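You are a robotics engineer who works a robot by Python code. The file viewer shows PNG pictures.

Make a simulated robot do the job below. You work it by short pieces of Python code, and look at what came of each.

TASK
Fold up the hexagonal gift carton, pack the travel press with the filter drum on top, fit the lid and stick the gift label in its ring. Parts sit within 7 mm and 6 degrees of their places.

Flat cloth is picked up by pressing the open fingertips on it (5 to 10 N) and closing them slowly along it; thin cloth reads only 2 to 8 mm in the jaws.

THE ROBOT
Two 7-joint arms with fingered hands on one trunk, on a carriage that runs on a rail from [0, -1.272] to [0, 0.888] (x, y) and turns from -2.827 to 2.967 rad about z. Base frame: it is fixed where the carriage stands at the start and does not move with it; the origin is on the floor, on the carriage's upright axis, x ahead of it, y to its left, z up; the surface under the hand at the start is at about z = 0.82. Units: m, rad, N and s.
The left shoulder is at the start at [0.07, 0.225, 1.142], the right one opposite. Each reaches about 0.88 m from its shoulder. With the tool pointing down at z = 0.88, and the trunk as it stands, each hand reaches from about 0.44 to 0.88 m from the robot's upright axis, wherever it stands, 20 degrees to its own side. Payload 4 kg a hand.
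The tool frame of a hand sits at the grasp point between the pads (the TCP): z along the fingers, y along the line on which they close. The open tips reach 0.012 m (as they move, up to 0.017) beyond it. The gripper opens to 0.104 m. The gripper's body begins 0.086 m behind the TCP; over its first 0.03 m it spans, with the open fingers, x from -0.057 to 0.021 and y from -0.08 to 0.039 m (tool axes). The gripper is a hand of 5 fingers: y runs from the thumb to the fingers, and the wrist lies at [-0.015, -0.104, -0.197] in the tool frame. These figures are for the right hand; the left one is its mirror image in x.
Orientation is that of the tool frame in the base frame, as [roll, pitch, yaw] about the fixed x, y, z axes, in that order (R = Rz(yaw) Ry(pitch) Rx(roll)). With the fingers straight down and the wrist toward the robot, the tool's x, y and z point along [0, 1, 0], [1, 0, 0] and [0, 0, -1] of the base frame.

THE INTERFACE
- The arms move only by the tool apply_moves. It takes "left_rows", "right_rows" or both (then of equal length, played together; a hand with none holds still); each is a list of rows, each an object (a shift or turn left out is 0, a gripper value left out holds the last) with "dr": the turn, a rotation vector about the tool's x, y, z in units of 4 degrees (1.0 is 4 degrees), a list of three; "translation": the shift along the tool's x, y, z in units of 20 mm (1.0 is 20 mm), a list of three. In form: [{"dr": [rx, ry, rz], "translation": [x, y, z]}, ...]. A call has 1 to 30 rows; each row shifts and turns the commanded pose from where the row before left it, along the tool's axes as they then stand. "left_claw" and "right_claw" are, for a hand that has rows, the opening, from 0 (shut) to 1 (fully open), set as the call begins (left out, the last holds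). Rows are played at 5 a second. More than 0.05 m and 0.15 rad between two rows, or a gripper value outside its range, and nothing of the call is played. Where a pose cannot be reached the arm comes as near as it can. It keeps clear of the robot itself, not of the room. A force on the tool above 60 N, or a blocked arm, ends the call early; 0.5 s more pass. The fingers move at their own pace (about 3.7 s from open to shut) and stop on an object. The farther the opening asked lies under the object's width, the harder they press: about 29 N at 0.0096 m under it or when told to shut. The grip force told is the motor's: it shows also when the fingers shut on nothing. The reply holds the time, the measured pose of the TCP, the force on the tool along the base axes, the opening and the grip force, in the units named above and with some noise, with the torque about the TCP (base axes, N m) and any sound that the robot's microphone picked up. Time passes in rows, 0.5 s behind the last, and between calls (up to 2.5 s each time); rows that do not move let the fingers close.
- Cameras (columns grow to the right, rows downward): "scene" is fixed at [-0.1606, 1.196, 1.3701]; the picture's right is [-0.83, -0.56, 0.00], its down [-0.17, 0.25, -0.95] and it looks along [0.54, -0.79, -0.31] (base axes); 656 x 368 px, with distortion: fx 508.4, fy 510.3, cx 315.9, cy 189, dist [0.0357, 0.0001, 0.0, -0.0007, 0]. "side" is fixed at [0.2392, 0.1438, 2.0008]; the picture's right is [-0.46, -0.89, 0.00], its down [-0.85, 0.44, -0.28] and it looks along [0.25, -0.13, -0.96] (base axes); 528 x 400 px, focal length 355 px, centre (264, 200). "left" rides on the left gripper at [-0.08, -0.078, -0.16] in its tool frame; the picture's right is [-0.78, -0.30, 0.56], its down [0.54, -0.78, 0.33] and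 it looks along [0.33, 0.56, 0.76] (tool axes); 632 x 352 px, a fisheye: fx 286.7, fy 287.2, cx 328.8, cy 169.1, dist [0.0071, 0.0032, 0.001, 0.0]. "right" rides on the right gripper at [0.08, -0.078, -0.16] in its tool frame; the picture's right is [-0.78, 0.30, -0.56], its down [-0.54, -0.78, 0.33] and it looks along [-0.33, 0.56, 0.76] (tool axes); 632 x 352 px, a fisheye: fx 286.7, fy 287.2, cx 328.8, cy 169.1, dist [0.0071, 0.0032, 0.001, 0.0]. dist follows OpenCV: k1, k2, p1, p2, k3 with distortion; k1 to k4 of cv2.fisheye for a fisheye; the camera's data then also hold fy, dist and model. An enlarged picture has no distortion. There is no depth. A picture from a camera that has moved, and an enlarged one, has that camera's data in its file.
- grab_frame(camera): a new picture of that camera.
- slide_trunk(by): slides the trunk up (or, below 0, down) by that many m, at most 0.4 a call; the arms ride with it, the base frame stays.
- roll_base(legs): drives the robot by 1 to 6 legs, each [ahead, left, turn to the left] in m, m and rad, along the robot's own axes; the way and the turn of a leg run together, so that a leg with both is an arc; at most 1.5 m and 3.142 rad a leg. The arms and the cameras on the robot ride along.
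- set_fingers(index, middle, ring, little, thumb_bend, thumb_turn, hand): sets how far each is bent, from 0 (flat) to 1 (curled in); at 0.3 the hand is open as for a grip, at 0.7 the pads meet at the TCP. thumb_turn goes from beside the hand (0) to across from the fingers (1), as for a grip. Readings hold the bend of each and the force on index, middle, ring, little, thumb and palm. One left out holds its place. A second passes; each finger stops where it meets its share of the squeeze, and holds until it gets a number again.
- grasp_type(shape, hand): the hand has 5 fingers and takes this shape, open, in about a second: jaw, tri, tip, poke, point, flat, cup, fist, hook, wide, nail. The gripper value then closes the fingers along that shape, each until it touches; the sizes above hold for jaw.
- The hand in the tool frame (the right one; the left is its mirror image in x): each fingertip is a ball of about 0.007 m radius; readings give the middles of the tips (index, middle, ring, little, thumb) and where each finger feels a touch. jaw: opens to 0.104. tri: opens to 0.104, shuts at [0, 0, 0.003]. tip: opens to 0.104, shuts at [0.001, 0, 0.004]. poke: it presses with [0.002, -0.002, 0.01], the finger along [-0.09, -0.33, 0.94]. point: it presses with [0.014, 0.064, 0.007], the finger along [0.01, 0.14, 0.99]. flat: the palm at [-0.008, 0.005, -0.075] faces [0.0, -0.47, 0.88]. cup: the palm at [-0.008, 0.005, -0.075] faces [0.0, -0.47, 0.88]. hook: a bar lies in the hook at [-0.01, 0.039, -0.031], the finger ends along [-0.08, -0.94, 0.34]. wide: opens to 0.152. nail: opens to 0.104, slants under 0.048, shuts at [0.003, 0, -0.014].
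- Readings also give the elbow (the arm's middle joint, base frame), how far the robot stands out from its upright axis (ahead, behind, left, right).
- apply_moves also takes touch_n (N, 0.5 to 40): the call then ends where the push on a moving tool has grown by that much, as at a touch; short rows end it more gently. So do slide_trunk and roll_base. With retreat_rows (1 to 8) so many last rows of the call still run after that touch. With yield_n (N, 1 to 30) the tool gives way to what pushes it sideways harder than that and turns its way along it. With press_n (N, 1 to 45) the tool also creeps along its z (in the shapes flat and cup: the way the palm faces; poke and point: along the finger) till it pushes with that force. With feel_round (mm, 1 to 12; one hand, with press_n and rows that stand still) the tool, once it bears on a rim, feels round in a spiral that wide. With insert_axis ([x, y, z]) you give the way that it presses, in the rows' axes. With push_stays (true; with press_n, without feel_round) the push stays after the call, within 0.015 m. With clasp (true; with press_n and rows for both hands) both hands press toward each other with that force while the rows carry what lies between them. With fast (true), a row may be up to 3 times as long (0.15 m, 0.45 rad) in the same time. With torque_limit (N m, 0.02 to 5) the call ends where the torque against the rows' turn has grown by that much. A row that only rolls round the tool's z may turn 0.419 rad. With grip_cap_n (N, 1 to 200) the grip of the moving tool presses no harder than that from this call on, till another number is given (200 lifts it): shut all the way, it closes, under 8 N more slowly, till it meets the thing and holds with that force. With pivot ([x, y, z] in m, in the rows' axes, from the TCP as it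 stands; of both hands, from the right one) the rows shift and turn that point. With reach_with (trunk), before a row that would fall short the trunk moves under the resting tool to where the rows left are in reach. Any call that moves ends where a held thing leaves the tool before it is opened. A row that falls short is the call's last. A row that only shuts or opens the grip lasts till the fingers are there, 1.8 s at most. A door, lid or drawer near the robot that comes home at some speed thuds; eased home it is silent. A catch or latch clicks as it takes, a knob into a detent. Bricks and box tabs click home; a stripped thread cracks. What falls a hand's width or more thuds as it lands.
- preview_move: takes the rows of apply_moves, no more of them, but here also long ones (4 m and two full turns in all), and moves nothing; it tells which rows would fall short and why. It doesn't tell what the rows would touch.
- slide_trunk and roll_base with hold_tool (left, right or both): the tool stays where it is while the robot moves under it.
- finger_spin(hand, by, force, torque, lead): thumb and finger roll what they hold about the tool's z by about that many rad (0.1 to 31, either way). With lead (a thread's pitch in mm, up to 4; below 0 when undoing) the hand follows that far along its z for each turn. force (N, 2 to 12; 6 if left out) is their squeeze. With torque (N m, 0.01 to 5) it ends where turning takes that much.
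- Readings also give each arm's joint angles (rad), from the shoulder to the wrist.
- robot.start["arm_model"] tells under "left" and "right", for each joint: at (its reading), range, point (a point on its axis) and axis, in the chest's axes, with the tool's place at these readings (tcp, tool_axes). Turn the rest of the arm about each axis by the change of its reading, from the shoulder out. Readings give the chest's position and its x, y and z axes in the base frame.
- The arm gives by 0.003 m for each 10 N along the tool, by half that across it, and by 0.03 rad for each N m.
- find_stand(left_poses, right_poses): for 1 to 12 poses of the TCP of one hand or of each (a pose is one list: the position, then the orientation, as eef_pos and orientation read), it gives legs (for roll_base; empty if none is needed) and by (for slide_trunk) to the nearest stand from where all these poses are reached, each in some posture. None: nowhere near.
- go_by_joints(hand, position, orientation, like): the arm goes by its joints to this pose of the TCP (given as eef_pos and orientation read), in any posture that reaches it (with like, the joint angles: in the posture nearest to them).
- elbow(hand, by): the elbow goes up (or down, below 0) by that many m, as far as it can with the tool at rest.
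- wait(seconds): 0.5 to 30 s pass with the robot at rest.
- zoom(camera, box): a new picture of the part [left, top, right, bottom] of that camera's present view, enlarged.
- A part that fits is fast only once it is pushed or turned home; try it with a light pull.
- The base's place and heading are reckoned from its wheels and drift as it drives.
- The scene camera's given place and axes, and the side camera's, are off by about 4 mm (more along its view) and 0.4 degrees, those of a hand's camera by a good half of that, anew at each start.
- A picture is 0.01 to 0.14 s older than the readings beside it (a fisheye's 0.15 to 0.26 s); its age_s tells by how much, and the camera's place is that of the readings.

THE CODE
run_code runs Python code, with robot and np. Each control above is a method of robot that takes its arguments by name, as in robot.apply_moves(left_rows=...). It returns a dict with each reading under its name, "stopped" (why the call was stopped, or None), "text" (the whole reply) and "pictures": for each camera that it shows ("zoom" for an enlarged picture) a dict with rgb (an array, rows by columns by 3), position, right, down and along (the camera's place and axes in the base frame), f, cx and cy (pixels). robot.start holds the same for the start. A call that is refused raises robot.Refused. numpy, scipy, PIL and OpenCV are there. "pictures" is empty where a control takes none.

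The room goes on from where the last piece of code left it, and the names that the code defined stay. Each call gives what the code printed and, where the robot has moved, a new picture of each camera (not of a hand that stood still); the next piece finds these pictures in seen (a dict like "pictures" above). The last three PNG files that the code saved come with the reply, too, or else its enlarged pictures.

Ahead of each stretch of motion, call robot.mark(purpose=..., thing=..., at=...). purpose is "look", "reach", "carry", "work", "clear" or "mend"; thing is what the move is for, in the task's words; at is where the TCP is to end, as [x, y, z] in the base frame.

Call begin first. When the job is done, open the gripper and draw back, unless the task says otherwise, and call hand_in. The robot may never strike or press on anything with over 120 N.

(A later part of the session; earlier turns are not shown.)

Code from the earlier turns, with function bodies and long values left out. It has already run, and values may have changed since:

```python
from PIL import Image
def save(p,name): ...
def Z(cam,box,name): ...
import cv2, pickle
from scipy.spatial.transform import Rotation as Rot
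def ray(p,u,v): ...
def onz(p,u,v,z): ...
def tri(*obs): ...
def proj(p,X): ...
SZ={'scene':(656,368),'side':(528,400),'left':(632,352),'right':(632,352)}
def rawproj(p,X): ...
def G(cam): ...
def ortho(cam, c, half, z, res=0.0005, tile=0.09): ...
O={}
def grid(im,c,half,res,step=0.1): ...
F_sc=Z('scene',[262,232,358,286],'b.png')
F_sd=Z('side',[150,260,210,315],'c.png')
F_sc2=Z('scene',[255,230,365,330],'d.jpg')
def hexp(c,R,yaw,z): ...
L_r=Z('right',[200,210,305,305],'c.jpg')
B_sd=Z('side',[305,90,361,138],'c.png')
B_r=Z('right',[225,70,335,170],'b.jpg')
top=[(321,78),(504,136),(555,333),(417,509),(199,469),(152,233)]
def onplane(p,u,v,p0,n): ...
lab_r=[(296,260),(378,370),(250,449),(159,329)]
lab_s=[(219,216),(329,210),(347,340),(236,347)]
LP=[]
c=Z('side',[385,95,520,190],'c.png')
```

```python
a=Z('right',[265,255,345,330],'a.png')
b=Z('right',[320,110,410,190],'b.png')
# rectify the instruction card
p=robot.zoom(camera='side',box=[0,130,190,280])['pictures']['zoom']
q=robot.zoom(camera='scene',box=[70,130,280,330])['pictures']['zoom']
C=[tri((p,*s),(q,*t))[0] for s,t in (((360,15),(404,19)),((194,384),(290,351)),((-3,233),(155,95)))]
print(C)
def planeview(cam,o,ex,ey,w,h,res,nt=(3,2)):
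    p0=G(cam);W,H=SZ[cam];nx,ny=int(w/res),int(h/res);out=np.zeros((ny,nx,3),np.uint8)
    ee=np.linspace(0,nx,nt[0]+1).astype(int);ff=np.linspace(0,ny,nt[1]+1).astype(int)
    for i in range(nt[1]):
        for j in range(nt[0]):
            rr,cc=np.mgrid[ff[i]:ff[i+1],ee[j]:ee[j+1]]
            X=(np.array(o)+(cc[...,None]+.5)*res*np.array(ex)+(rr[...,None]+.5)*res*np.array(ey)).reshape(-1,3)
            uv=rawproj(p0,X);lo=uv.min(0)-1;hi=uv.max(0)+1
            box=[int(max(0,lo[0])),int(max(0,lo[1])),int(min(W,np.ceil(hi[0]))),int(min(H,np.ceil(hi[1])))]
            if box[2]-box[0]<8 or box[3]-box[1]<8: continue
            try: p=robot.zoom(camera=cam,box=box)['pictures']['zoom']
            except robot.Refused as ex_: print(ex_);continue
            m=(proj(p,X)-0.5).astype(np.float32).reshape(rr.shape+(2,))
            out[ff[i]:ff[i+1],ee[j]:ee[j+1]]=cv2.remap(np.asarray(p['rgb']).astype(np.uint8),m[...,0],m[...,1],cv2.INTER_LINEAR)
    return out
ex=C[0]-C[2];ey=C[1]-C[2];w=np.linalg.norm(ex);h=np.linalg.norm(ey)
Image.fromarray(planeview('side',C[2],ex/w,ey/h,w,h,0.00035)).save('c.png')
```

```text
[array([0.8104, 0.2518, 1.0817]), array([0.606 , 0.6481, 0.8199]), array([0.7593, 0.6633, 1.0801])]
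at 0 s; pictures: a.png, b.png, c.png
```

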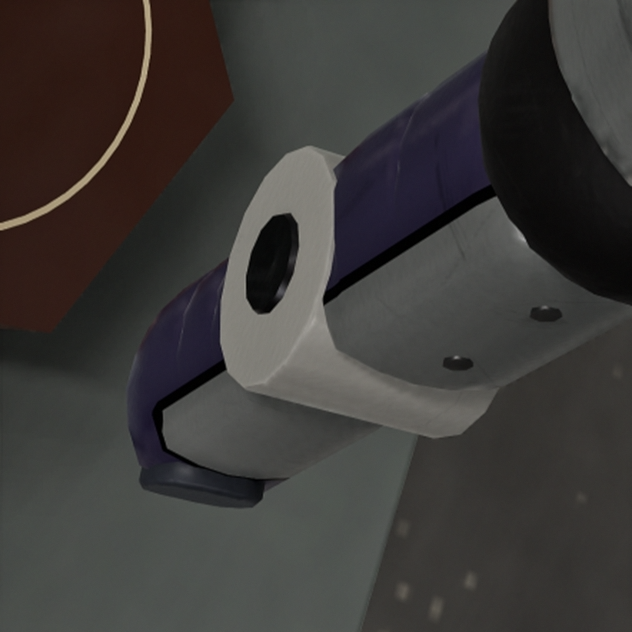

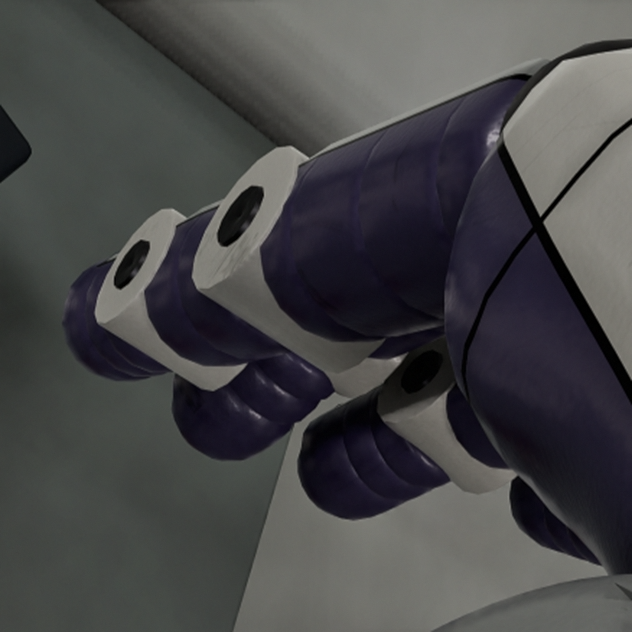

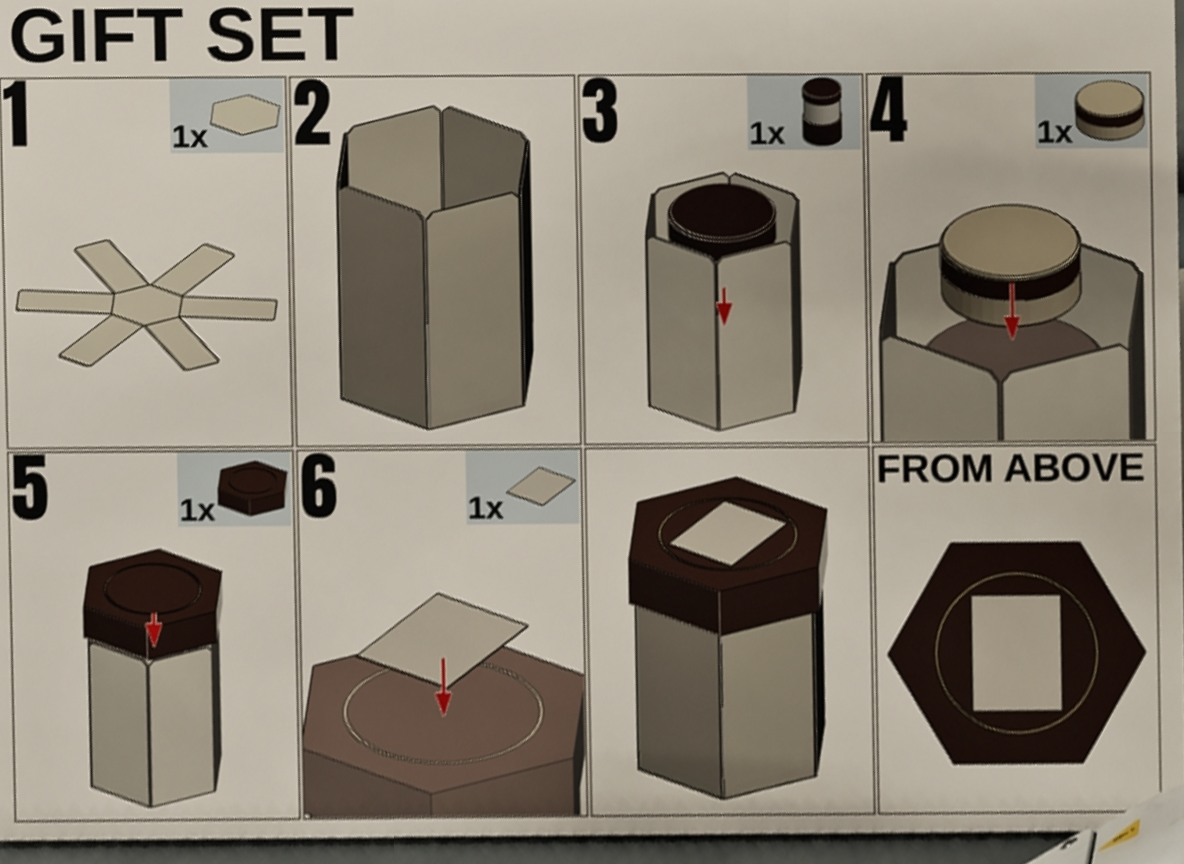

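```python
AM=robot.start['arm_model']
S=dict(robot.start)
def fk(h,q,full=False):
    m=AM[h];R=np.eye(3);t=np.zeros(3);pts=[];axs=[]
    for i in range(7):
        p=np.array(m['point'][i]);a=np.array(m['axis'][i]);a=a/np.linalg.norm(a)
        pts.append(R@p+t);axs.append(R@a)
        Ri=cv2.Rodrigues(a*(q[i]-m['at'][i]))[0]
        t=R@(p-Ri@p)+t;R=R@Ri
    P=R@np.array(m['tcp'])+t;RR=R@np.array(m['tool_axes']).T
    return (P,RR,np.array(pts),np.array(axs)) if full else (P,RR)
def Rz(d): return Rot.from_euler('z',d,degrees=True).as_matrix()
def Ry(d): return Rot.from_euler('y',d,degrees=True).as_matrix()
def Rx(d): return Rot.from_euler('x',d,degrees=True).as_matrix()
RD=np.array([[0,1,0],[1,0,0],[0,0,-1.]])
def frame(z,y):
    z=np.array(z,float);z/=np.linalg.norm(z);y=np.array(y,float);y-=z*(y@z);y/=np.linalg.norm(y)
    return np.stack([np.cross(y,z),y,z],1)
def ik(h,P,R,q0,st=(0,1.142,0),it=80,center=0.0):
    Rc=Rz(st[2]);P=Rc.T@(np.array(P)-[0,st[0],st[1]]);R=Rc.T@R
    rg=np.array(AM[h]['range']);q=np.array(q0,float);mid=rg.mean(1);hw=(rg[:,1]-rg[:,0])/2
    for k in range(it):
        p,r,pts,ax=fk(h,q,True)
        e=np.r_[P-p,0.3*cv2.Rodrigues(R@r.T)[0].ravel()]
        if np.linalg.norm(e)<2e-4 and (center==0 or k>it-15):break
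        J=np.r_[np.cross(ax,p-pts).T,0.3*ax.T]
        Ji=J.T@np.linalg.inv(J@J.T+1e-4*np.eye(6));dq=Ji@e
        if center and k<it-15: dq+=(np.eye(7)-Ji@J)@(-center*((q-mid)/hw)**5)
        dq*=min(1,0.3/np.abs(dq).max());q=np.clip(q+dq,rg[:,0],rg[:,1])
    mg=np.minimum(q-rg[:,0],rg[:,1]-q).min()
    return q,np.linalg.norm(e),mg,Rc@pts[3]+[0,st[0],st[1]]
def iks(h,P,R,st=(0,1.142,0),n=14):
    rg=np.array(AM[h]['range']);rs=np.random.RandomState(0);out=[]
    for k in range(n):
        q0=S[h+'_joint angles'] if k==0 else rs.uniform(rg[:,0],rg[:,1])
        q,e,mg,el=ik(h,P,R,q0,st,it=100,center=0.5)
        if e<1e-3 and not any(np.abs(q-o[0]).max()<0.5 for o in out): out.append((q,mg,el,k))
    for o in out: print('  ',o[3],o[0].round(2),'margin %.2f'%o[1],'elbow',o[2].round(2))
    if not out: print('   none')
    return out
for st in ((0,1.142,0),(0,1.28,0),(0.15,1.2,-35)):
  for az in (-90,-65):
    R=frame([np.cos(np.radians(az)),np.sin(np.radians(az)),0],[0,0,-1])
    print(st,az,'edge');iks('left',[0.215,-0.07,0.821],R,st,8)
    print(st,az,'former');iks('left',[0.24,0.42,0.935],R,st,8)
```

```text
(0, 1.142, 0) -90 edge
   0 [-0.42  0.28 -0.57  2.42  0.72 -1.34  2.25] margin 0.09 elbow [-0.05  0.31  0.83]
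   2 [-0.12  0.58 -0.89  2.42 -2.42  1.05 -0.55] margin 0.09 elbow [0.05 0.4  0.85]
   3 [ 1.43  0.37 -2.49  2.42  2.72  0.68  1.52] margin 0.07 elbow [0.39 0.34 1.08]
   5 [ 1.13  0.63 -2.18  2.42 -0.02 -0.59 -2.27] margin 0.09 elbow [0.32 0.41 1.01]
(0, 1.142, 0) -90 former
   0 [ 1.4   2.03 -1.79  1.83  2.45 -1.49  1.14] margin 0.41 elbow [-0.06  0.54  1.16]
   1 [1.86 0.45 2.01 1.83 0.95 1.77 2.64] margin 0.23 elbow [0.36 0.39 1.22]
   2 [ 0.95  2.01 -1.55  1.83 -0.52  1.38 -2.16] margin 0.56 elbow [-0.03  0.54  1.22]
   3 [-0.79  2.46 -1.    1.83  0.59  1.42  3.  ] margin 0.00 elbow [0.26 0.45 1.31]
   4 [-0.84  0.9   1.    1.83  2.1  -1.91  1.5 ] margin 0.10 elbow [-0.07  0.5   1.  ]
   7 [ 1.96  0.49  2.05  1.83 -2.25 -1.69 -0.43] margin 0.32 elbow [0.34 0.4  1.24]
(0, 1.142, 0) -65 edge
   0 [-0.81  0.11 -0.62  2.48  0.26 -1.01  2.33] margin 0.04 elbow [-0.16  0.25  0.9 ]
   3 [ 0.53  0.62 -1.87  2.48  2.82  1.07  0.87] margin 0.03 elbow [0.21 0.41 0.89]
   5 [ 0.56  0.61 -1.9   2.48 -0.33 -1.08 -2.24] margin 0.04 elbow [0.22 0.41 0.89]
(0, 1.142, 0) -65 former
   0 [ 1.62  2.32 -1.91  2.01  2.37 -1.3   1.45] margin 0.24 elbow [-0.15  0.49  1.12]
   1 [-0.85  0.61  1.17  2.01 -1.13  1.77 -1.36] margin 0.24 elbow [-0.12  0.44  0.96]
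   2 [ 1.09  2.23 -1.75  2.01 -0.43  1.08 -2.03] margin 0.34 elbow [-0.1   0.51  1.23]
   3 [-0.72  2.41 -1.18  2.01  0.86  1.39  3.  ] margin 0.00 elbow [0.23 0.47 1.32]
   4 [-0.83  0.61  1.17  2.01  2.01 -1.78  1.79] margin 0.22 elbow [-0.12  0.43  0.95]
   7 [ 2.19  0.65  1.98  2.01 -2.14 -1.56 -0.27] margin 0.45 elbow [0.29 0.45 1.29]
(0, 1.28, 0) -90 edge
   0 [-0.39  0.37 -0.64  2.    0.87 -0.95  1.97] margin 0.51 elbow [-0.04  0.34  0.98]
   2 [-0.17  0.56 -0.94  2.   -2.27  0.72 -0.91] margin 0.51 elbow [0.03 0.39 0.99]
   3 [ 0.97  0.49 -2.33  2.    2.53  0.42  1.37] margin 0.24 elbow [0.31 0.37 1.1 ]
   5 [ 0.84  0.58 -2.16  2.   -0.36 -0.35 -2.14] margin 0.41 elbow [0.28 0.4  1.08]
(0, 1.28, 0) -90 former
   0 [ 0.9   1.72 -1.85  1.61  2.7  -1.16  0.69] margin 0.16 elbow [0.04 0.56 1.3 ]
   1 [1.45 0.49 2.27 1.61 1.25 1.74 2.64] margin 0.27 elbow [0.36 0.4  1.23]
   2 [ 0.54  1.72 -1.55  1.61 -0.36  1.14 -2.51] margin 0.49 elbow [0.05 0.56 1.31]
   4 [-0.76  0.88  0.62  1.61  1.93 -1.7   1.18] margin 0.30 elbow [-0.06  0.5   1.12]
   7 [ 1.47  0.5   2.29  1.61 -1.92 -1.72 -0.49] margin 0.28 elbow [0.36 0.4  1.24]
(0, 1.28, 0) -65 edge
   0 [-0.73  0.16 -0.53  2.05  0.55 -0.67  2.1 ] margin 0.43 elbow [-0.14  0.27  1.02]
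   3 [ 0.37  0.62 -1.83  2.05  2.56  0.7   1.05] margin 0.30 elbow [0.17 0.41 1.01]
   5 [ 0.34  0.63 -1.81  2.05 -0.57 -0.69 -2.11] margin 0.47 elbow [0.16 0.41 1.01]
(0, 1.28, 0) -65 former
   0 [ 1.92  2.27 -2.41  1.79  2.22 -1.18  1.25] margin 0.15 elbow [-0.12  0.49  1.19]
   1 [1.6  0.72 2.37 1.79 1.32 1.6  2.76] margin 0.19 elbow [0.32 0.46 1.27]
   2 [ 0.88  1.86 -1.99  1.79 -0.08  0.86 -2.54] margin 0.46 elbow [0.   0.56 1.33]
   4 [-0.77  0.53  0.86  1.79  1.79 -1.64  1.46] margin 0.37 elbow [-0.12  0.41  1.07]
   7 [ 1.68  0.78  2.4   1.79 -1.89 -1.51 -0.36] margin 0.17 elbow [0.3  0.47 1.29]
(0.15, 1.2, -35) -90 edge
   0 [-0.66 -0.03 -0.45  2.25  0.33 -0.93  2.31] margin 0.26 elbow [0.01 0.39 0.92]
   3 [ 0.62  0.63 -1.83  2.25  2.8   0.94  1.11] margin 0.07 elbow [0.43 0.35 0.96]
   5 [ 0.56  0.64 -1.77  2.25 -0.33 -0.93 -2.09] margin 0.27 elbow [0.41 0.36 0.96]
(0.15, 1.2, -35) -90 former
   1 [2.16 1.22 1.73 2.1  0.93 1.39 2.34] margin 0.41 elbow [0.44 0.51 1.25]
   2 [ 1.02  2.57 -2.36  2.1  -0.38  0.99 -2.65] margin 0.00 elbow [0.1  0.6  1.33]
   3 [-0.54  1.92 -1.73  2.1   0.82  1.27  2.45] margin 0.41 elbow [0.41 0.53 1.29]
   4 [-1.1  -0.05  1.33  2.1   1.92 -1.93  1.33] margin 0.05 elbow [-0.06  0.47  1.04]
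   5 [-1.1  -0.05  1.33  2.1  -1.22  1.92 -1.82] margin 0.05 elbow [-0.06  0.47  1.04]
   7 [ 2.16  1.22  1.73  2.1  -2.21 -1.39 -0.8 ] margin 0.41 elbow [0.44 0.51 1.25]
(0.15, 1.2, -35) -65 edge
   0 [-0.93 -0.31 -0.54  2.18 -0.16 -0.54  2.57] margin 0.09 elbow [-0.08  0.34  0.99]
   3 [-0.21  0.35 -1.19  2.18  2.46  1.06  0.77] margin 0.34 elbow [0.19 0.41 0.88]
   5 [ 0.15  0.42 -1.53  2.18 -0.63 -1.28 -2.06] margin 0.34 elbow [0.3  0.37 0.89]
(0.15, 1.2, -35) -65 former
   1 [2.22 1.41 1.58 2.18 1.12 1.56 2.33] margin 0.33 elbow [0.4  0.56 1.22]
   3 [-0.55  1.75 -1.89  2.18  1.09  1.5   2.36] margin 0.33 elbow [0.39 0.56 1.24]
   5 [-1.01 -0.34  1.48  2.18 -1.24  1.82 -1.66] margin 0.07 elbow [-0.09  0.38  1.02]
   7 [ 2.23  1.41  1.58  2.18 -2.02 -1.56 -0.82] margin 0.33 elbow [0.4  0.56 1.22]
at 0 s; pictures: none, as the robot has not moved
```

```python
from scipy.spatial.transform import Slerp
def pose(h,s=None):
    s=s or S
    return np.array(s[h+'_eef_pos'],float),Rot.from_euler('xyz',s[h+'_orientation']).as_matrix()
def eul(R): return Rot.from_matrix(R).as_euler('xyz').tolist()
def down(az,tilt=0):
    # tool z down, tool y toward azimuth az; tilt>0 stands the hand up (wrist comes over the TCP)
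    return Rz(az)@Ry(tilt)@RD
def dense(start,wps,blend=0.04):
    K=[start]+[(np.array(p,float),R) for p,R in wps]
    for i in range(1,len(K)):
        if K[i][1] is None: K[i]=(K[i][0],K[i-1][1])
    d=[max(np.linalg.norm(b[0]-a[0]),0.28*Rot.from_matrix(a[1].T@b[1]).magnitude(),1e-6) for a,b in zip(K,K[1:])]
    s=np.r_[0,np.cumsum(d)];P=np.array([k[0] for k in K]);sl=Slerp(s,Rot.from_matrix([k[1] for k in K]))
    def at(u):
        w=min(blend,u,s[-1]-u);uu=np.clip(np.linspace(u-w,u+w,15),0,s[-1])
        return np.array([np.interp(uu,s,P[:,j]).mean() for j in range(3)]),sl(uu).mean().as_matrix()
    return at,s[-1]
def prof(n):
    if n<5: return np.arange(1,n+1)/n
    v=np.ones(n);v[0]=v[-1]=0.35;v[1]=v[-2]=0.72
    return np.cumsum(v)/v.sum()
def torows(start,poses):
    p,R=start;rows=[]
    for p2,R2 in poses:
        rows.append({'translation':(R.T@(p2-p)/0.02).tolist(),'dr':(Rot.from_matrix(R.T@R2).as_rotvec()/np.radians(4)).tolist()});p,R=p2,R2
    return rows
ZR={'translation':[0,0,0],'dr':[0,0,0]}
def plan(left=None,right=None,step=0.033,n=None,blend=0.04,hold=0,start=None):
    W={h:w for h,w in (('left',left),('right',right)) if w is not None}
    st={h:(start or {}).get(h) or pose(h) for h in W}
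    D={h:dense(st[h],W[h],blend) for h in W}
    if n is None:
        n=int(np.ceil(max(L for _,L in D.values())/step));n=n+2 if n>=3 else max(n,1)
    PP={h:[D[h][0](u*D[h][1]) for u in prof(n)] for h in W}
    return {h+'_rows':torows(st[h],PP[h])+[ZR]*hold for h in W},PP
def upd(r):
    S.update({k:v for k,v in r.items() if k!='pictures'});return r
def rep(r,hs=('left','right'),tips=False):
    print('t',r.get('time_s'),'stopped:',r.get('stopped'),'chest',r.get('chest position'))
    known=set(robot.start.keys())
    for l in r['text'].split('\n'):
        if l.split(':')[0] not in known and l.strip(): print('  >>',l)
    for h in hs:
        print(h,r[h+'_eef_pos'],r[h+'_orientation'],'F',r[h+'_contact_force'],'T',r[h+'_torque'],'open',r[h+'_opening'],'grip',r[h+'_finger_force'],r[h+'_finger forces'])
        print('    q',r[h+'_joint angles'],'elbow',r[h+'_elbow'])
        if tips: print('    ',r[h+'_shape'],r[h+'_bend'],r[h+'_fingertips'])
def move(left=None,right=None,step=0.033,n=None,blend=0.04,hold=0,tips=False,start=None,**kw):
    rows,PP=plan(left,right,step,n,blend,hold,start)
    r=upd(robot.apply_moves(**rows,**kw));rep(r,list(PP),tips)
    for h in PP:
        p,R=pose(h);print('   err',h,(p-PP[h][-1][0]).round(4),np.degrees(Rot.from_matrix(R@PP[h][-1][1].T).as_rotvec()).round(1))
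    return r
def prev(left=None,right=None,**k):
    rows,PP=plan(left,right,**k);print(len(list(rows.values())[0]),robot.preview_move(**rows)['text'])
def simpath(h,wps,st,q0=None,start=None,center=0.1,ev=4):
    q=np.array(q0 if q0 is not None else S[h+'_joint angles']);at,L=dense(start or pose(h),wps)
    N=int(L/0.03)+1
    for i in range(N+1):
        p,R=at(L*i/N);q,e,mg,el=ik(h,p,R,q,st,it=22,center=center)
        if i%ev==0 or i==N or e>1e-3: print(p.round(2),q.round(2),'e%.3f m%.2f'%(e,mg),el.round(2))
    return q
RP=frame([0,-1,0],[0,0,-1])
print(robot.find_stand(left_poses=[[0.61,-0.107,0.833]+eul(down(-40)),[0.39,-0.107,0.833]+eul(down(-40)),[0.212,-0.1,0.821]+eul(RP),[0.212,-0.03,0.821]+eul(RP),[0.23,-0.1,1.0]+eul(RP)],right_poses=[[0.467,-0.055,0.836]+eul(down(40))])['text'])
for az in (-20,-45,-70):
    print(az);q=simpath('left',[([0.61,-0.107,0.833],down(az)),([0.39,-0.107,0.833],down(az+5))],(0,1.28,0),ev=6)
Image.fromarray(np.hstack([grid(ortho(c,(0.467,-0.055),0.06,0.85,res=0.0003,tile=0.2),(0.467,-0.055),0.06,0.0003,0.02) for c in ('side','right','left')])).save('a.png')
Image.fromarray(np.hstack([grid(ortho(c,(0.52,0.16),0.06,0.937,res=0.0003,tile=0.2),(0.52,0.16),0.06,0.0003,0.02) for c in ('side','scene','left')])).save('b.png')
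Image.fromarray(np.hstack([grid(ortho(c,(0.22,-0.15),0.12,0.82,res=0.0006,tile=0.3),(0.22,-0.15),0.12,0.0006,0.05) for c in ('side','right')])).save('c.png')
```

```text
legs: [[0.0, 0.0753, 0.0]]
by: 0.0
-20
[0.62 0.14 1.05] [ 1.42  0.69 -1.48  1.78  0.87 -1.29  1.16] e0.000 m0.71 [0.34 0.43 1.24]
[0.61 0.01 0.93] [ 1.21  0.37 -1.52  1.54  0.65 -1.16  1.15] e0.000 m0.77 [0.37 0.33 1.17]
[ 0.59 -0.1   0.84] [ 1.    0.06 -1.51  1.21  0.47 -1.01  1.05] e0.000 m0.47 [0.36 0.23 1.1 ]
[ 0.42 -0.11  0.83] [ 0.76  0.15 -1.54  1.73  0.14 -1.43  1.32] e0.000 m0.55 [0.3  0.26 1.03]
[ 0.39 -0.11  0.83] [ 0.71  0.15 -1.55  1.79  0.08 -1.49  1.34] e0.000 m0.52 [0.29 0.25 1.02]
-45
[0.62 0.14 1.05] [ 1.42  0.69 -1.48  1.78  0.87 -1.29  1.16] e0.000 m0.71 [0.34 0.43 1.24]
[0.61 0.01 0.93] [ 1.21  0.42 -1.51  1.53  0.76 -1.01  0.88] e0.000 m0.82 [0.37 0.34 1.17]
[ 0.59 -0.1   0.84] [ 1.03  0.12 -1.5   1.17  0.8  -0.77  0.45] e0.000 m0.52 [0.36 0.25 1.11]
[ 0.42 -0.11  0.83] [ 0.76  0.25 -1.48  1.76  0.31 -1.13  0.86] e0.000 m0.65 [0.3  0.29 1.04]
[ 0.39 -0.11  0.83] [ 0.71  0.25 -1.49  1.83  0.24 -1.2   0.9 ] e0.000 m0.65 [0.29 0.29 1.03]
-70
[0.62 0.14 1.05] [ 1.42  0.69 -1.48  1.78  0.87 -1.29  1.16] e0.000 m0.71 [0.34 0.43 1.24]
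[0.61 0.01 0.94] [ 1.22  0.45 -1.5   1.51  0.93 -0.89  0.56] e0.000 m0.85 [0.37 0.35 1.17]
[ 0.59 -0.1   0.84] [ 1.04  0.09 -1.44  0.99  1.33 -0.74 -0.4 ] e0.000 m0.49 [0.37 0.24 1.11]
[ 0.42 -0.11  0.83] [ 0.82  0.29 -1.46  1.69  0.67 -0.91  0.29] e0.000 m0.70 [0.31 0.3  1.06]
[ 0.39 -0.11  0.83] [ 0.76  0.31 -1.46  1.78  0.58 -0.96  0.36] e0.000 m0.71 [0.3  0.31 1.04]
at 0 s; pictures: scene, side, a.png, b.png, c.png
```

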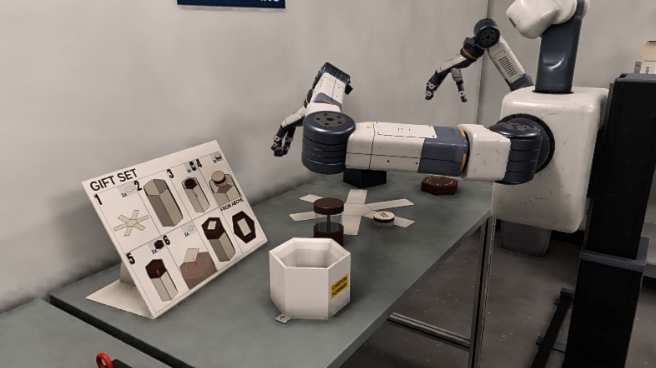

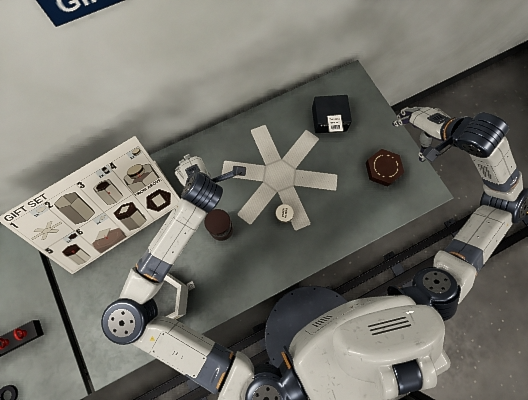

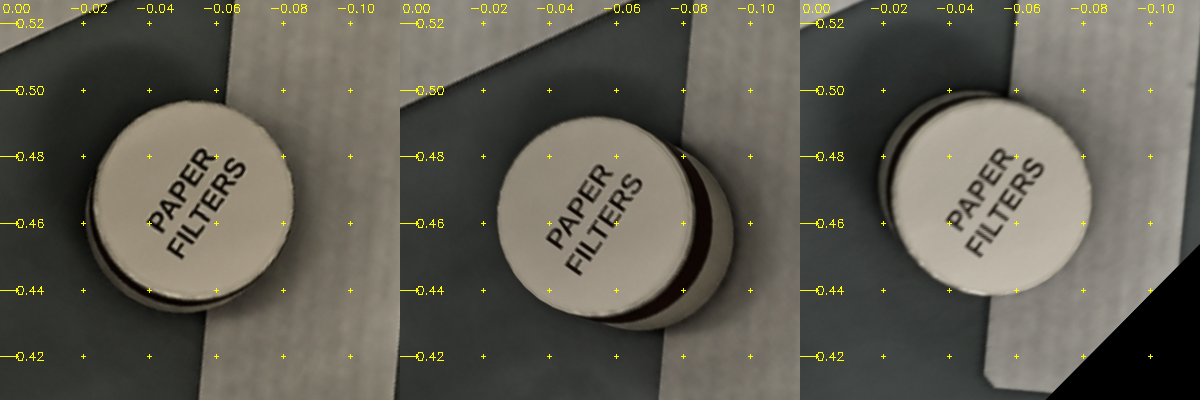

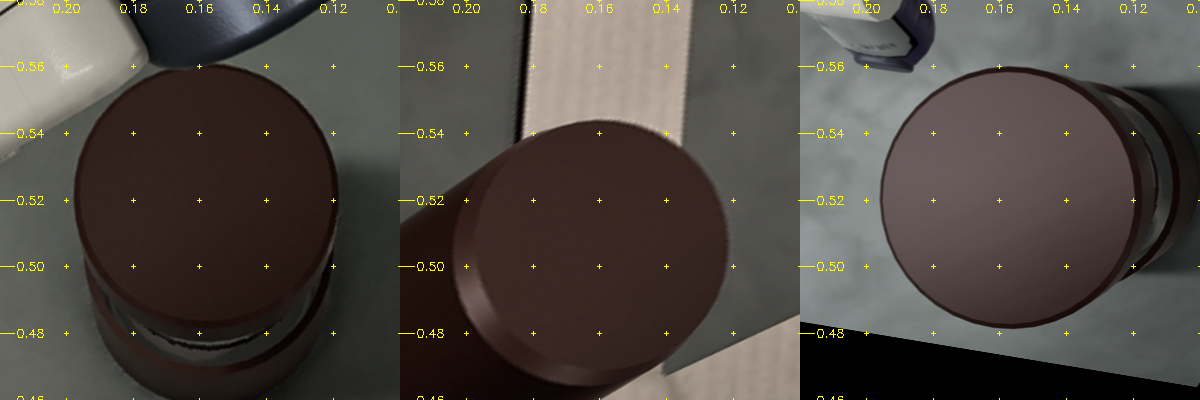

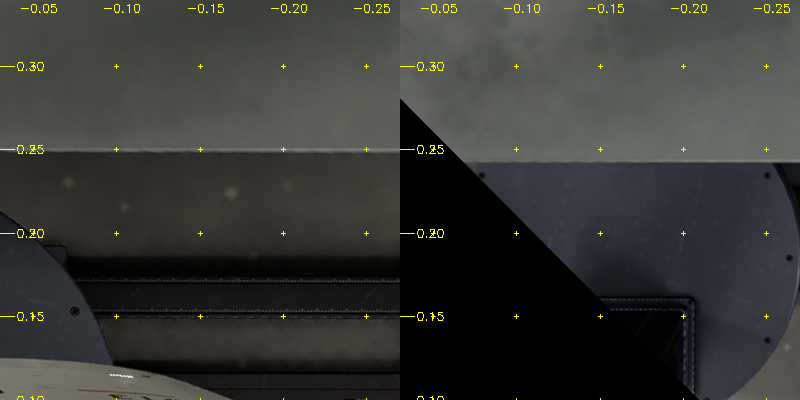

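```python
def rotv(ax,deg):
    ax=np.array(ax,float);return Rot.from_rotvec(ax/np.linalg.norm(ax)*np.radians(deg)).as_matrix()
st=(0,1.28,0)
q0=[0.71,0.25,-1.49,1.83,0.24,-1.2,0.9];s0=(np.array([0.39,-0.107,0.833]),down(-40))
print(Rot.from_matrix(RP@s0[1].T).as_rotvec(degrees=True))
for sg in (1,-1):
    Rm=rotv([0,-1,-1],sg*90)@down(-90)
    print('sg',sg,'index side',-Rm[:,0])
    q=simpath('left',[([0.38,-0.10,0.89],down(-50)),([0.30,-0.03,0.92],Rm),([0.212,-0.02,0.90],RP),([0.212,-0.03,0.821],RP),([0.212,-0.107,0.821],RP),([0.225,-0.107,0.99],RP)],st,q0,s0,center=0.1,ev=5)
    print('carry')
    q=simpath('left',[([0.235,0.42,0.99],RP),([0.235,0.42,0.935],RP),([0.22,0.50,0.935],RP)],(0.35,1.28,0),q,(np.array([0.225,0.243,0.99]),RP),ev=5)
print('push poses')
for az in (-90,-60,-30,0,90,120,180):
    print(az);iks('left',np.array([0.40,0.42,0.93])-down(az,62)@[0,0.1,-0.02],down(az,62),(0.35,1.28,0),6)
```

```text
[-45.4764  97.5245  97.5245]
sg 1 index side [-0.      0.7071 -0.7071]
[ 0.39 -0.11  0.83] [ 0.7   0.25 -1.48  1.83  0.23 -1.2   0.89] e0.000 m0.65 [0.29 0.29 1.03]
[ 0.37 -0.09  0.89] [ 0.83  0.35 -1.53  2.06  0.37 -1.17  0.52] e0.000 m0.45 [0.31 0.32 1.06]
[ 0.35 -0.07  0.9 ] [ 0.86  0.44 -1.63  2.18  0.29 -1.07  0.12] e0.000 m0.33 [0.31 0.35 1.07]
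[ 0.33 -0.05  0.91] [ 0.88  0.54 -1.71  2.28  0.27 -0.96 -0.36] e0.000 m0.23 [0.3  0.38 1.08]
[ 0.31 -0.04  0.92] [ 0.9   0.64 -1.78  2.36  0.32 -0.85 -0.9 ] e0.000 m0.16 [0.29 0.41 1.1 ]
[ 0.28 -0.03  0.92] [ 0.84  0.75 -1.83  2.39  0.25 -0.74 -1.46] e0.000 m0.12 [0.26 0.44 1.1 ]
[ 0.25 -0.02  0.91] [ 0.79  0.83 -1.91  2.36  0.11 -0.56 -1.95] e0.000 m0.15 [0.24 0.46 1.1 ]
[ 0.22 -0.02  0.9 ] [ 0.92  0.84 -2.11  2.32 -0.06 -0.41 -2.28] e0.000 m0.20 [0.25 0.47 1.13]
[ 0.21 -0.05  0.83] [ 0.82  0.68 -2.13  2.05 -0.33 -0.31 -2.23] e0.000 m0.43 [0.26 0.43 1.08]
[ 0.22 -0.11  0.9 ] [ 1.02  0.48 -2.17  2.21 -0.11 -0.55 -2.19] e0.000 m0.30 [0.33 0.37 1.11]
[ 0.23 -0.11  0.99] [ 1.23  0.47 -2.12  2.43  0.1  -0.67 -2.18] e0.000 m0.09 [0.36 0.36 1.17]
carry
[0.23 0.24 0.99] [ 1.23  0.47 -2.12  2.43  0.1  -0.67 -2.18] e0.000 m0.09 [0.36 0.71 1.17]
[0.23 0.33 0.99] [ 1.33  0.81 -2.28  2.51  0.03 -0.45 -2.3 ] e0.004 m0.00 [0.3  0.81 1.21]
[0.23 0.36 0.99] [ 1.4   0.93 -2.37  2.51  0.03 -0.35 -2.35] e0.011 m0.00 [0.28 0.84 1.23]
[0.23 0.39 0.99] [ 1.5   1.02 -2.49  2.51  0.02 -0.24 -2.39] e0.010 m0.00 [0.26 0.86 1.25]
[0.23 0.41 0.98] [ 1.56  1.09 -2.57  2.5   0.01 -0.15 -2.43] e0.009 m0.00 [0.24 0.87 1.26]
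[0.23 0.42 0.97] [ 1.53  1.12 -2.57  2.45 -0.04 -0.1  -2.44] e0.015 m0.00 [0.23 0.88 1.26]
[0.23 0.43 0.95] [ 1.47  1.14 -2.57  2.4  -0.15 -0.05 -2.38] e0.007 m0.00 [0.22 0.88 1.25]
[0.23 0.45 0.94] [ 1.47  1.19 -2.57  2.37 -0.29  0.01 -2.3 ] e0.021 m0.00 [0.2  0.89 1.25]
[0.23 0.47 0.94] [ 1.47  1.33 -2.57  2.34 -0.78  0.14 -1.88] e0.017 m0.00 [0.16 0.9  1.25]
[0.22 0.5  0.94] [ 1.25  1.49 -2.34  2.32 -0.92  0.31 -1.82] e0.000 m0.20 [0.1  0.91 1.25]
sg -1 index side [ 0.     -0.7071  0.7071]
[ 0.39 -0.11  0.83] [ 0.7   0.25 -1.48  1.83  0.23 -1.2   0.89] e0.000 m0.65 [0.29 0.29 1.03]
[ 0.36 -0.08  0.9 ] [ 0.75  0.39 -1.33  2.01  0.65 -1.21  0.82] e0.000 m0.50 [0.29 0.34 1.05]
[ 0.32 -0.05  0.91] [ 0.65  0.56 -1.19  2.04  1.04 -1.1   0.94] e0.000 m0.47 [0.26 0.39 1.05]
[ 0.29 -0.03  0.92] [ 0.48  0.69 -1.1   2.07  1.27 -0.99  1.15] e0.000 m0.45 [0.2  0.43 1.04]
[ 0.26 -0.03  0.91] [ 0.27  0.76 -1.04  2.15  1.19 -0.88  1.6 ] e0.000 m0.36 [0.15 0.45 1.03]
[ 0.23 -0.02  0.9 ] [-0.03  0.78 -0.91  2.25  1.03 -0.82  2.07] e0.000 m0.27 [0.07 0.45 1.03]
[ 0.21 -0.03  0.84] [-0.29  0.64 -0.78  2.11  0.95 -0.79  2.14] e0.000 m0.40 [0.   0.42 1.01]
[ 0.22 -0.11  0.87] [-0.32  0.33 -0.75  2.12  0.71 -1.02  2.21] e0.000 m0.39 [-0.02  0.32  0.97]
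[ 0.23 -0.11  0.99] [-0.3   0.17 -0.69  2.43  0.61 -1.43  2.39] e0.000 m0.09 [-0.01  0.27  0.95]
carry
[0.23 0.24 0.99] [-0.3   0.16 -0.69  2.43  0.61 -1.44  2.38] e0.000 m0.09 [-0.02  0.62  0.95]
[0.23 0.33 0.99] [-0.38  0.39 -0.42  2.51  0.91 -1.4   2.29] e0.004 m0.00 [-0.03  0.7   0.98]
[0.23 0.36 0.99] [-0.41  0.48 -0.32  2.51  1.03 -1.36  2.26] e0.009 m0.00 [-0.03  0.73  0.99]
[0.23 0.39 0.99] [-0.46  0.57 -0.22  2.51  1.14 -1.32  2.21] e0.008 m0.00 [-0.04  0.75  1.01]
[0.23 0.47 0.94] [-0.71  0.79  0.01  2.34  1.46 -1.11  1.82] e0.000 m0.17 [-0.07  0.82  1.08]
[0.22 0.5  0.94] [-0.8   0.81  0.12  2.32  1.56 -1.12  1.72] e0.000 m0.20 [-0.08  0.82  1.1 ]
push poses
-90
   0 [ 1.71  0.29 -1.99  1.9   1.58 -1.61  0.01] margin 0.40 elbow [0.4  0.65 1.32]
-60
   0 [ 1.66  0.35 -1.94  1.84  1.74 -1.63  0.4 ] margin 0.38 elbow [0.4  0.67 1.3 ]
   5 [ 1.65  0.35 -1.92  1.84 -1.41  1.64 -2.74] margin 0.27 elbow [0.4  0.67 1.3 ]
-30
   0 [ 1.58  0.44 -1.84  1.83  1.84 -1.6   0.83] margin 0.40 elbow [0.39 0.7  1.28]
   1 [ 1.59  0.44 -1.85  1.83 -1.3   1.59 -2.31] margin 0.41 elbow [0.39 0.7  1.28]
0
   0 [ 1.46  0.56 -1.7   1.87  1.85 -1.53  1.29] margin 0.48 elbow [0.37 0.74 1.25]
   1 [ 1.51  0.55 -1.76  1.87 -1.26  1.49 -1.86] margin 0.51 elbow [0.37 0.74 1.26]
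90
   0 [ 0.7   0.58 -0.89  2.18  1.16 -1.61  2.82] margin 0.18 elbow [0.27 0.75 1.06]
   1 [ 1.23  0.76 -1.49  2.18 -1.79  1.16 -0.17] margin 0.33 elbow [0.32 0.79 1.19]
120
   1 [ 1.26  0.72 -1.55  2.26 -2.08  1.19  0.53] margin 0.26 elbow [0.33 0.78 1.2 ]
   5 [ 1.53  0.69 -1.84  2.26  1.09 -1.   -2.5 ] margin 0.26 elbow [0.34 0.78 1.26]
180
   1 [ 1.55  0.48 -1.86  2.22 -2.2   1.45  1.84] margin 0.29 elbow [0.38 0.71 1.27]
   3 [ 0.07 -0.4  -0.41  2.22  2.6   1.95  0.06] margin 0.00 elbow [0.11 0.43 0.97]
   5 [ 1.51  0.49 -1.81  2.22  0.93 -1.48 -1.33] margin 0.29 elbow [0.38 0.72 1.26]
at 0 s; pictures: none, as the robot has not moved
```

```python
robot.mark(purpose='reach',thing='filter drum',at=[0.465,-0.053,0.841])
r=upd(robot.slide_trunk(by=0.2,hold_tool='both'));rep(r)
r=upd(robot.grasp_type(shape='tri',hand='right'));rep(r,['right'],True)
W=[([0.46,-0.075,0.96],down(38)),([0.465,-0.053,0.885],down(40))]
prev(right=W)
r=move(right=W,right_claw=0.8,tips=True)
```

```text
t 3.4 stopped: None chest [-0.0004, 0.0002, 1.3393]
left [0.6161, 0.1401, 1.0458] [-3.142, 0.001, 1.572] F [0.4, 0.3, -0.3] T [0.02, -0.01, 0.01] open 0.1035 grip 0.1 [0.1, 0.0, 0.0, 0.0, 0.1, 0.1]
    q [1.326, 0.681, -1.531, 1.737, 0.768, -1.206, 1.197] elbow [0.3367, 0.4241, 1.2735]
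right [0.4277, -0.3927, 1.1452] [3.141, 0.0, 1.572] F [-0.3, -0.4, 0.0] T [0.0, -0.04, 0.01] open 0.1036 grip 0.0 [0.0, 0.0, 0.0, 0.1, 0.0, 0.0]
    q [-0.012, 0.976, 0.405, 2.279, 1.005, -1.628, 0.38] elbow [0.0836, -0.5137, 1.1554]
t 4.3 stopped: None chest [-0.0003, 0.0002, 1.3392]
right [0.4274, -0.3931, 1.1469] [3.141, 0.0, 1.572] F [0.4, 0.5, 0.4] T [-0.03, 0.01, 0.03] open 0.1022 grip 0.0 [0.0, 0.0, 0.1, 0.1, 0.1, 0.1]
    q [-0.01, 0.977, 0.405, 2.279, 1.007, -1.63, 0.382] elbow [0.0836, -0.5137, 1.1554]
     tri [0.31, 0.3, 0.93, 0.92, 0.3, 0.97] [[0.0078, 0.0576, 0.0032], [-0.0087, 0.0591, 0.0039], [-0.025, -0.007, -0.0525], [-0.0364, -0.0093, -0.0545], [-0.0002, -0.0599, 0.002]]
16 every row is in reach
right fingertips at the last pose, as now bent (base frame): [[0.505, -0.009, 0.882], [0.517, -0.022, 0.881], [0.477, -0.076, 0.937], [0.482, -0.086, 0.94], [0.421, -0.091, 0.883]]
t 8.0 stopped: None chest [-0.0006, -0.0009, 1.341]
  >> right joints allow a turn about the tool's z of: [1.396, -3.491]
right [0.4658, -0.0528, 0.8825] [3.14, 0.002, 2.266] F [-0.1, 0.0, 0.7] T [-0.03, 0.02, 0.01] open 0.0851 grip 0.0 [0.1, 0.0, 0.1, 0.1, 0.0, 0.0]
    q [0.251, 0.41, -0.723, 1.862, 0.417, -1.117, 0.099] elbow [0.1652, -0.3509, 1.0383]
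     tri [0.38, 0.38, 0.95, 0.96, 0.37, 0.98] [[0.0102, 0.0481, 0.0043], [-0.0089, 0.0491, 0.0036], [-0.0254, -0.0072, -0.0552], [-0.0361, -0.0084, -0.0622], [0.0003, -0.0491, 0.0032]]
   err right [ 0.0008  0.0002 -0.0025] [-0.  -0.1 -0.2]
at 8 s; pictures: scene, right, side
```

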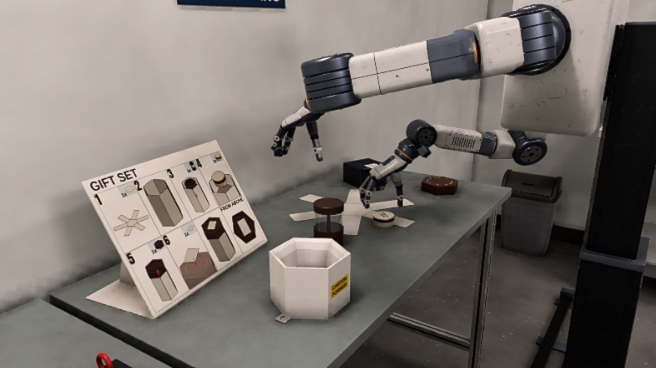

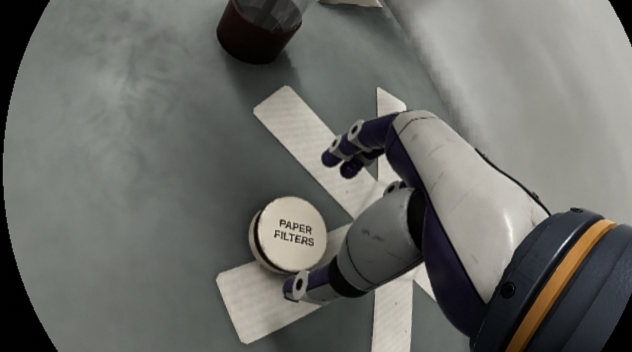

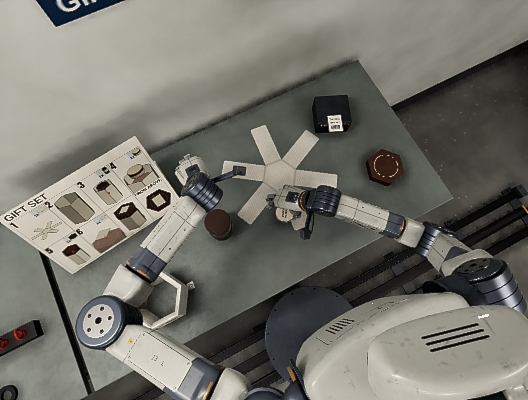

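```python
def OV(cams,c,half,z,name,px=400,step=0.02,tile=0.25):
    res=2*half/px
    ims=[grid(ortho(k,c,half+1e-9,z,res=res,tile=tile),c,half,res,step) for k in cams]
    Image.fromarray(np.hstack(ims)).save(name);return ims
OV(['right','left'],(0.465,-0.053),0.06,0.85,'a.png')
OV(['side','scene'],(0.40,0.42),0.1,0.93,'b.png',px=600)
Image.fromarray(planeview('scene',np.array([0.465,-0.053,1.12])+0.12*Rz(40)[:,0],-Rz(40)[:,0],[0,0,-1],0.3,0.32,0.0004,(1,2))).save('c.png')
```

```text
at 8 s; pictures: a.png, b.png, c.png
```

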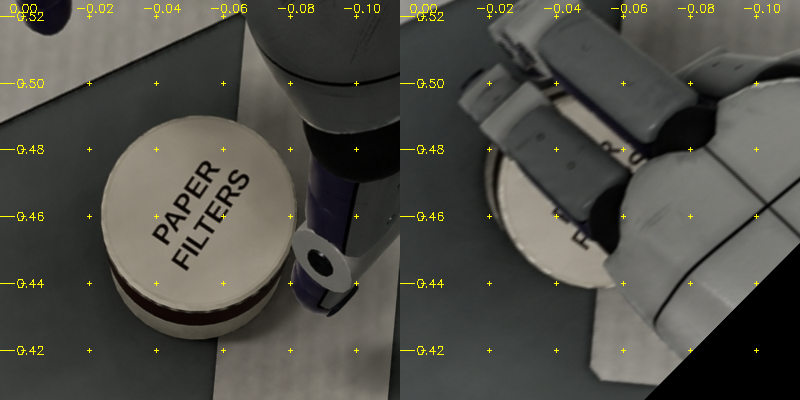

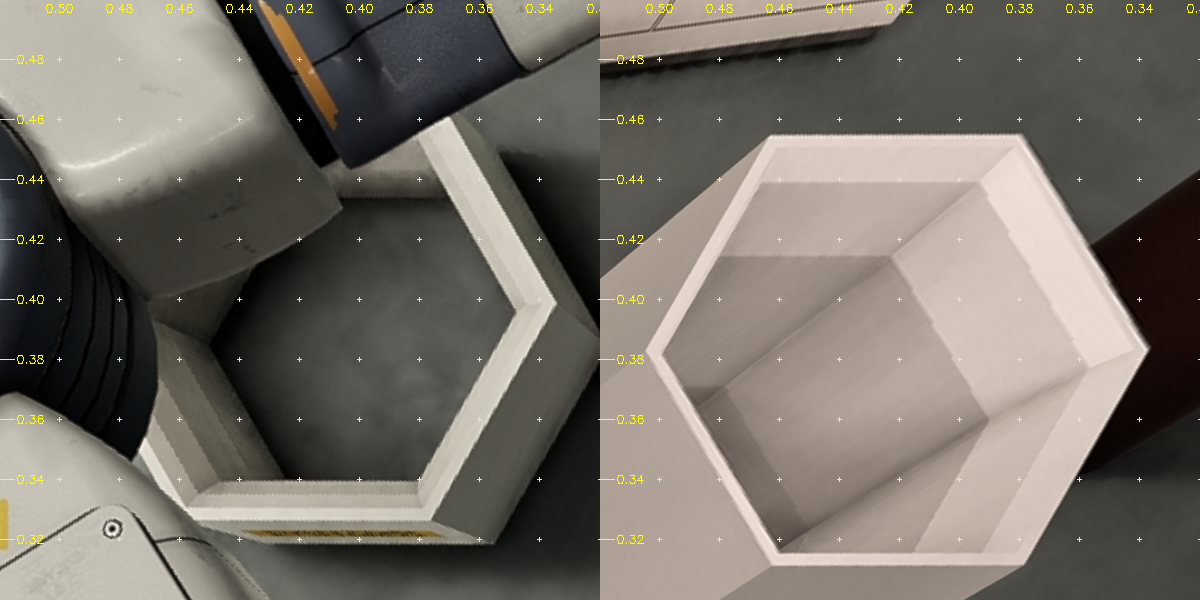

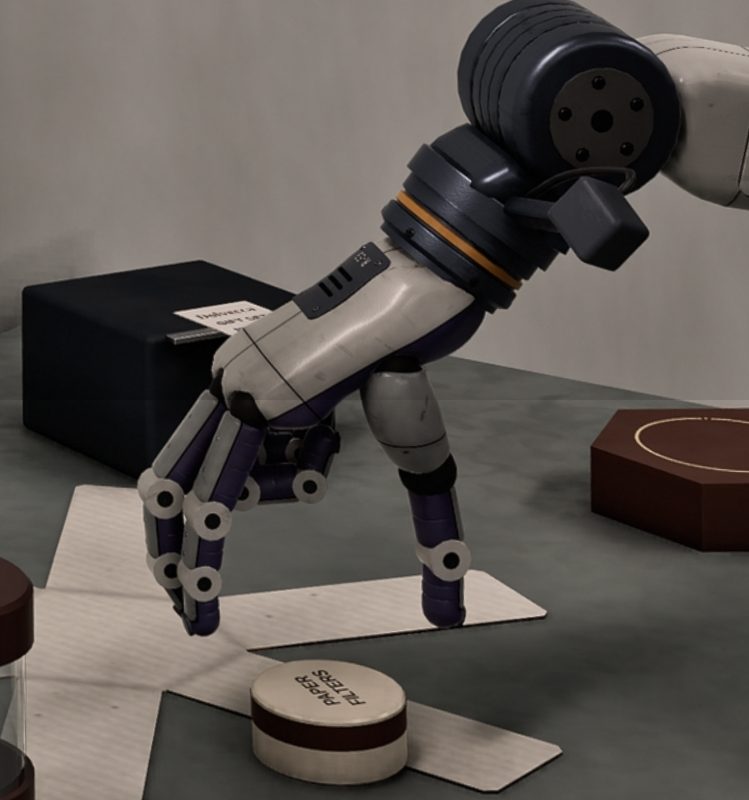

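```python
r=robot.grab_frame(camera='right');print(r.keys(),r['text'])
for i in range(5):
    p=G('right');print(p['position'],p['along'])
for i in range(3):
    r=robot.preview_move(right_rows=[ZR]);print(r['text'])
print(r.keys())
```

```text
dict_keys(['stopped', 'text', 'taken', 'pictures']) taken
[ 0.3541 -0.0399  1.0438] [ 0.6431  0.0988 -0.7594]
[ 0.3541 -0.0399  1.0438] [ 0.6431  0.0988 -0.7594]
[ 0.3541 -0.0399  1.0438] [ 0.6431  0.0988 -0.7594]
[ 0.3541 -0.0399  1.0438] [ 0.6431  0.0988 -0.7594]
[ 0.3541 -0.0399  1.0438] [ 0.6431  0.0988 -0.7594]
every row is in reach
right fingertips at the last pose, as now bent (base frame): [[0.497, -0.015, 0.881], [0.509, -0.028, 0.881], [0.477, -0.076, 0.94], [0.484, -0.086, 0.947], [0.428, -0.084, 0.882]]
every row is in reach
right fingertips at the last pose, as now bent (base frame): [[0.497, -0.015, 0.881], [0.509, -0.028, 0.881], [0.477, -0.076, 0.94], [0.484, -0.086, 0.947], [0.428, -0.084, 0.882]]
every row is in reach
right fingertips at the last pose, as now bent (base frame): [[0.497, -0.015, 0.881], [0.509, -0.028, 0.881], [0.477, -0.076, 0.94], [0.484, -0.086, 0.947], [0.428, -0.084, 0.882]]
dict_keys(['stopped', 'text', 'every row is in reach', 'right fingertips at the last pose, as now bent (base frame)', 'pictures'])
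at 8 s; pictures: scene, side
```

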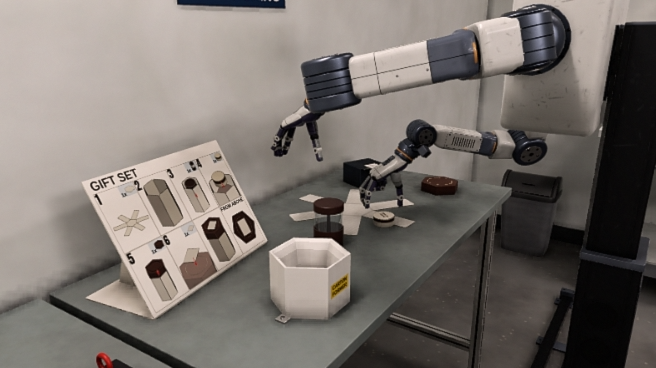

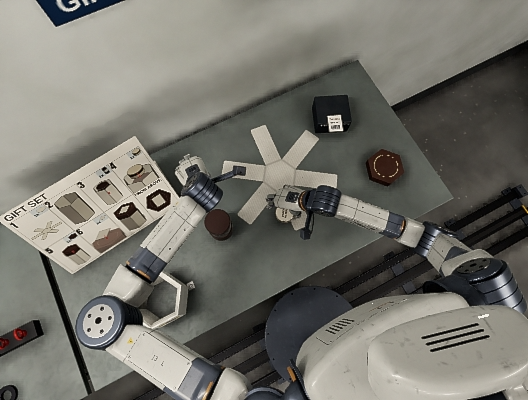

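```python
def cpose(h):
    r=robot.preview_move(**{h+'_rows':[ZR]});k=[k for k in r if 'fingertips' in k][0]
    p,R=pose(h);return (np.array(r[k])-np.array(S[h+'_fingertips'])@R.T).mean(0),R
def mv(left=None,right=None,**kw):
    st={h:cpose(h) for h,w in (('left',left),('right',right)) if w is not None}
    return move(left,right,start=st,**kw)
def grip(h,v,n=1,**kw):
    r=upd(robot.apply_moves(**{h+'_rows':[ZR]*n,h+'_claw':v},**kw));rep(r,[h],True);return r
print(cpose('right')[0],cpose('left')[0])
mv(right=[([0.4635,-0.053,0.841],down(40))],n=4)
grip('right',0.0,grip_cap_n=10)
```

```text
[ 0.4664 -0.0528  0.8849] [0.6161 0.14   1.0469]
t 9.1 stopped: None chest [-0.0007, -0.0009, 1.341]
  >> right joints allow a turn about the tool's z of: [1.222, -3.316]
right [0.4634, -0.0517, 0.8398] [3.14, 0.001, 2.274] F [-0.4, 0.5, -0.5] T [-0.01, 0.02, -0.01] open 0.0851 grip 0.1 [0.1, 0.0, 0.1, 0.1, 0.1, 0.0]
    q [0.222, 0.4, -0.744, 1.752, 0.403, -0.993, 0.061] elbow [0.1536, -0.3457, 1.0338]
   err right [-0.0001  0.0013 -0.0012] [ 0.  -0.1  0.3]
t 11.7 stopped: None chest [-0.0007, -0.0009, 1.341]
  >> left_mean force: [-0.01, 0.0, 0.01]
  >> right_mean force: [-0.04, 0.11, 0.02]
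  >> right_touch: [[0.0071, 0.0218, 0.0032], [-0.0074, 0.0224, 0.0032], -, -, [0.0009, -0.0357, 0.0031]]
  >> right joints allow a turn about the tool's z of: [1.222, -3.316]
right [0.4633, -0.052, 0.8398] [3.14, 0.001, 2.274] F [0.0, -0.2, -0.2] T [-0.02, 0.0, -0.02] open 0.0532 grip 10.2 [5.0, 4.3, 0.0, 0.0, 9.5, 0.0]
    q [0.22, 0.4, -0.744, 1.752, 0.403, -0.993, 0.063] elbow [0.1536, -0.3457, 1.0338]
     tri [0.55, 0.54, 0.99, 1.0, 0.46, 0.99] [[0.0091, 0.0258, 0.004], [-0.0095, 0.0281, 0.0045], [-0.0251, -0.0081, -0.062], [-0.0359, -0.0083, -0.0669], [0.0011, -0.0411, 0.0027]]
at 12 s; pictures: scene, right, side
```

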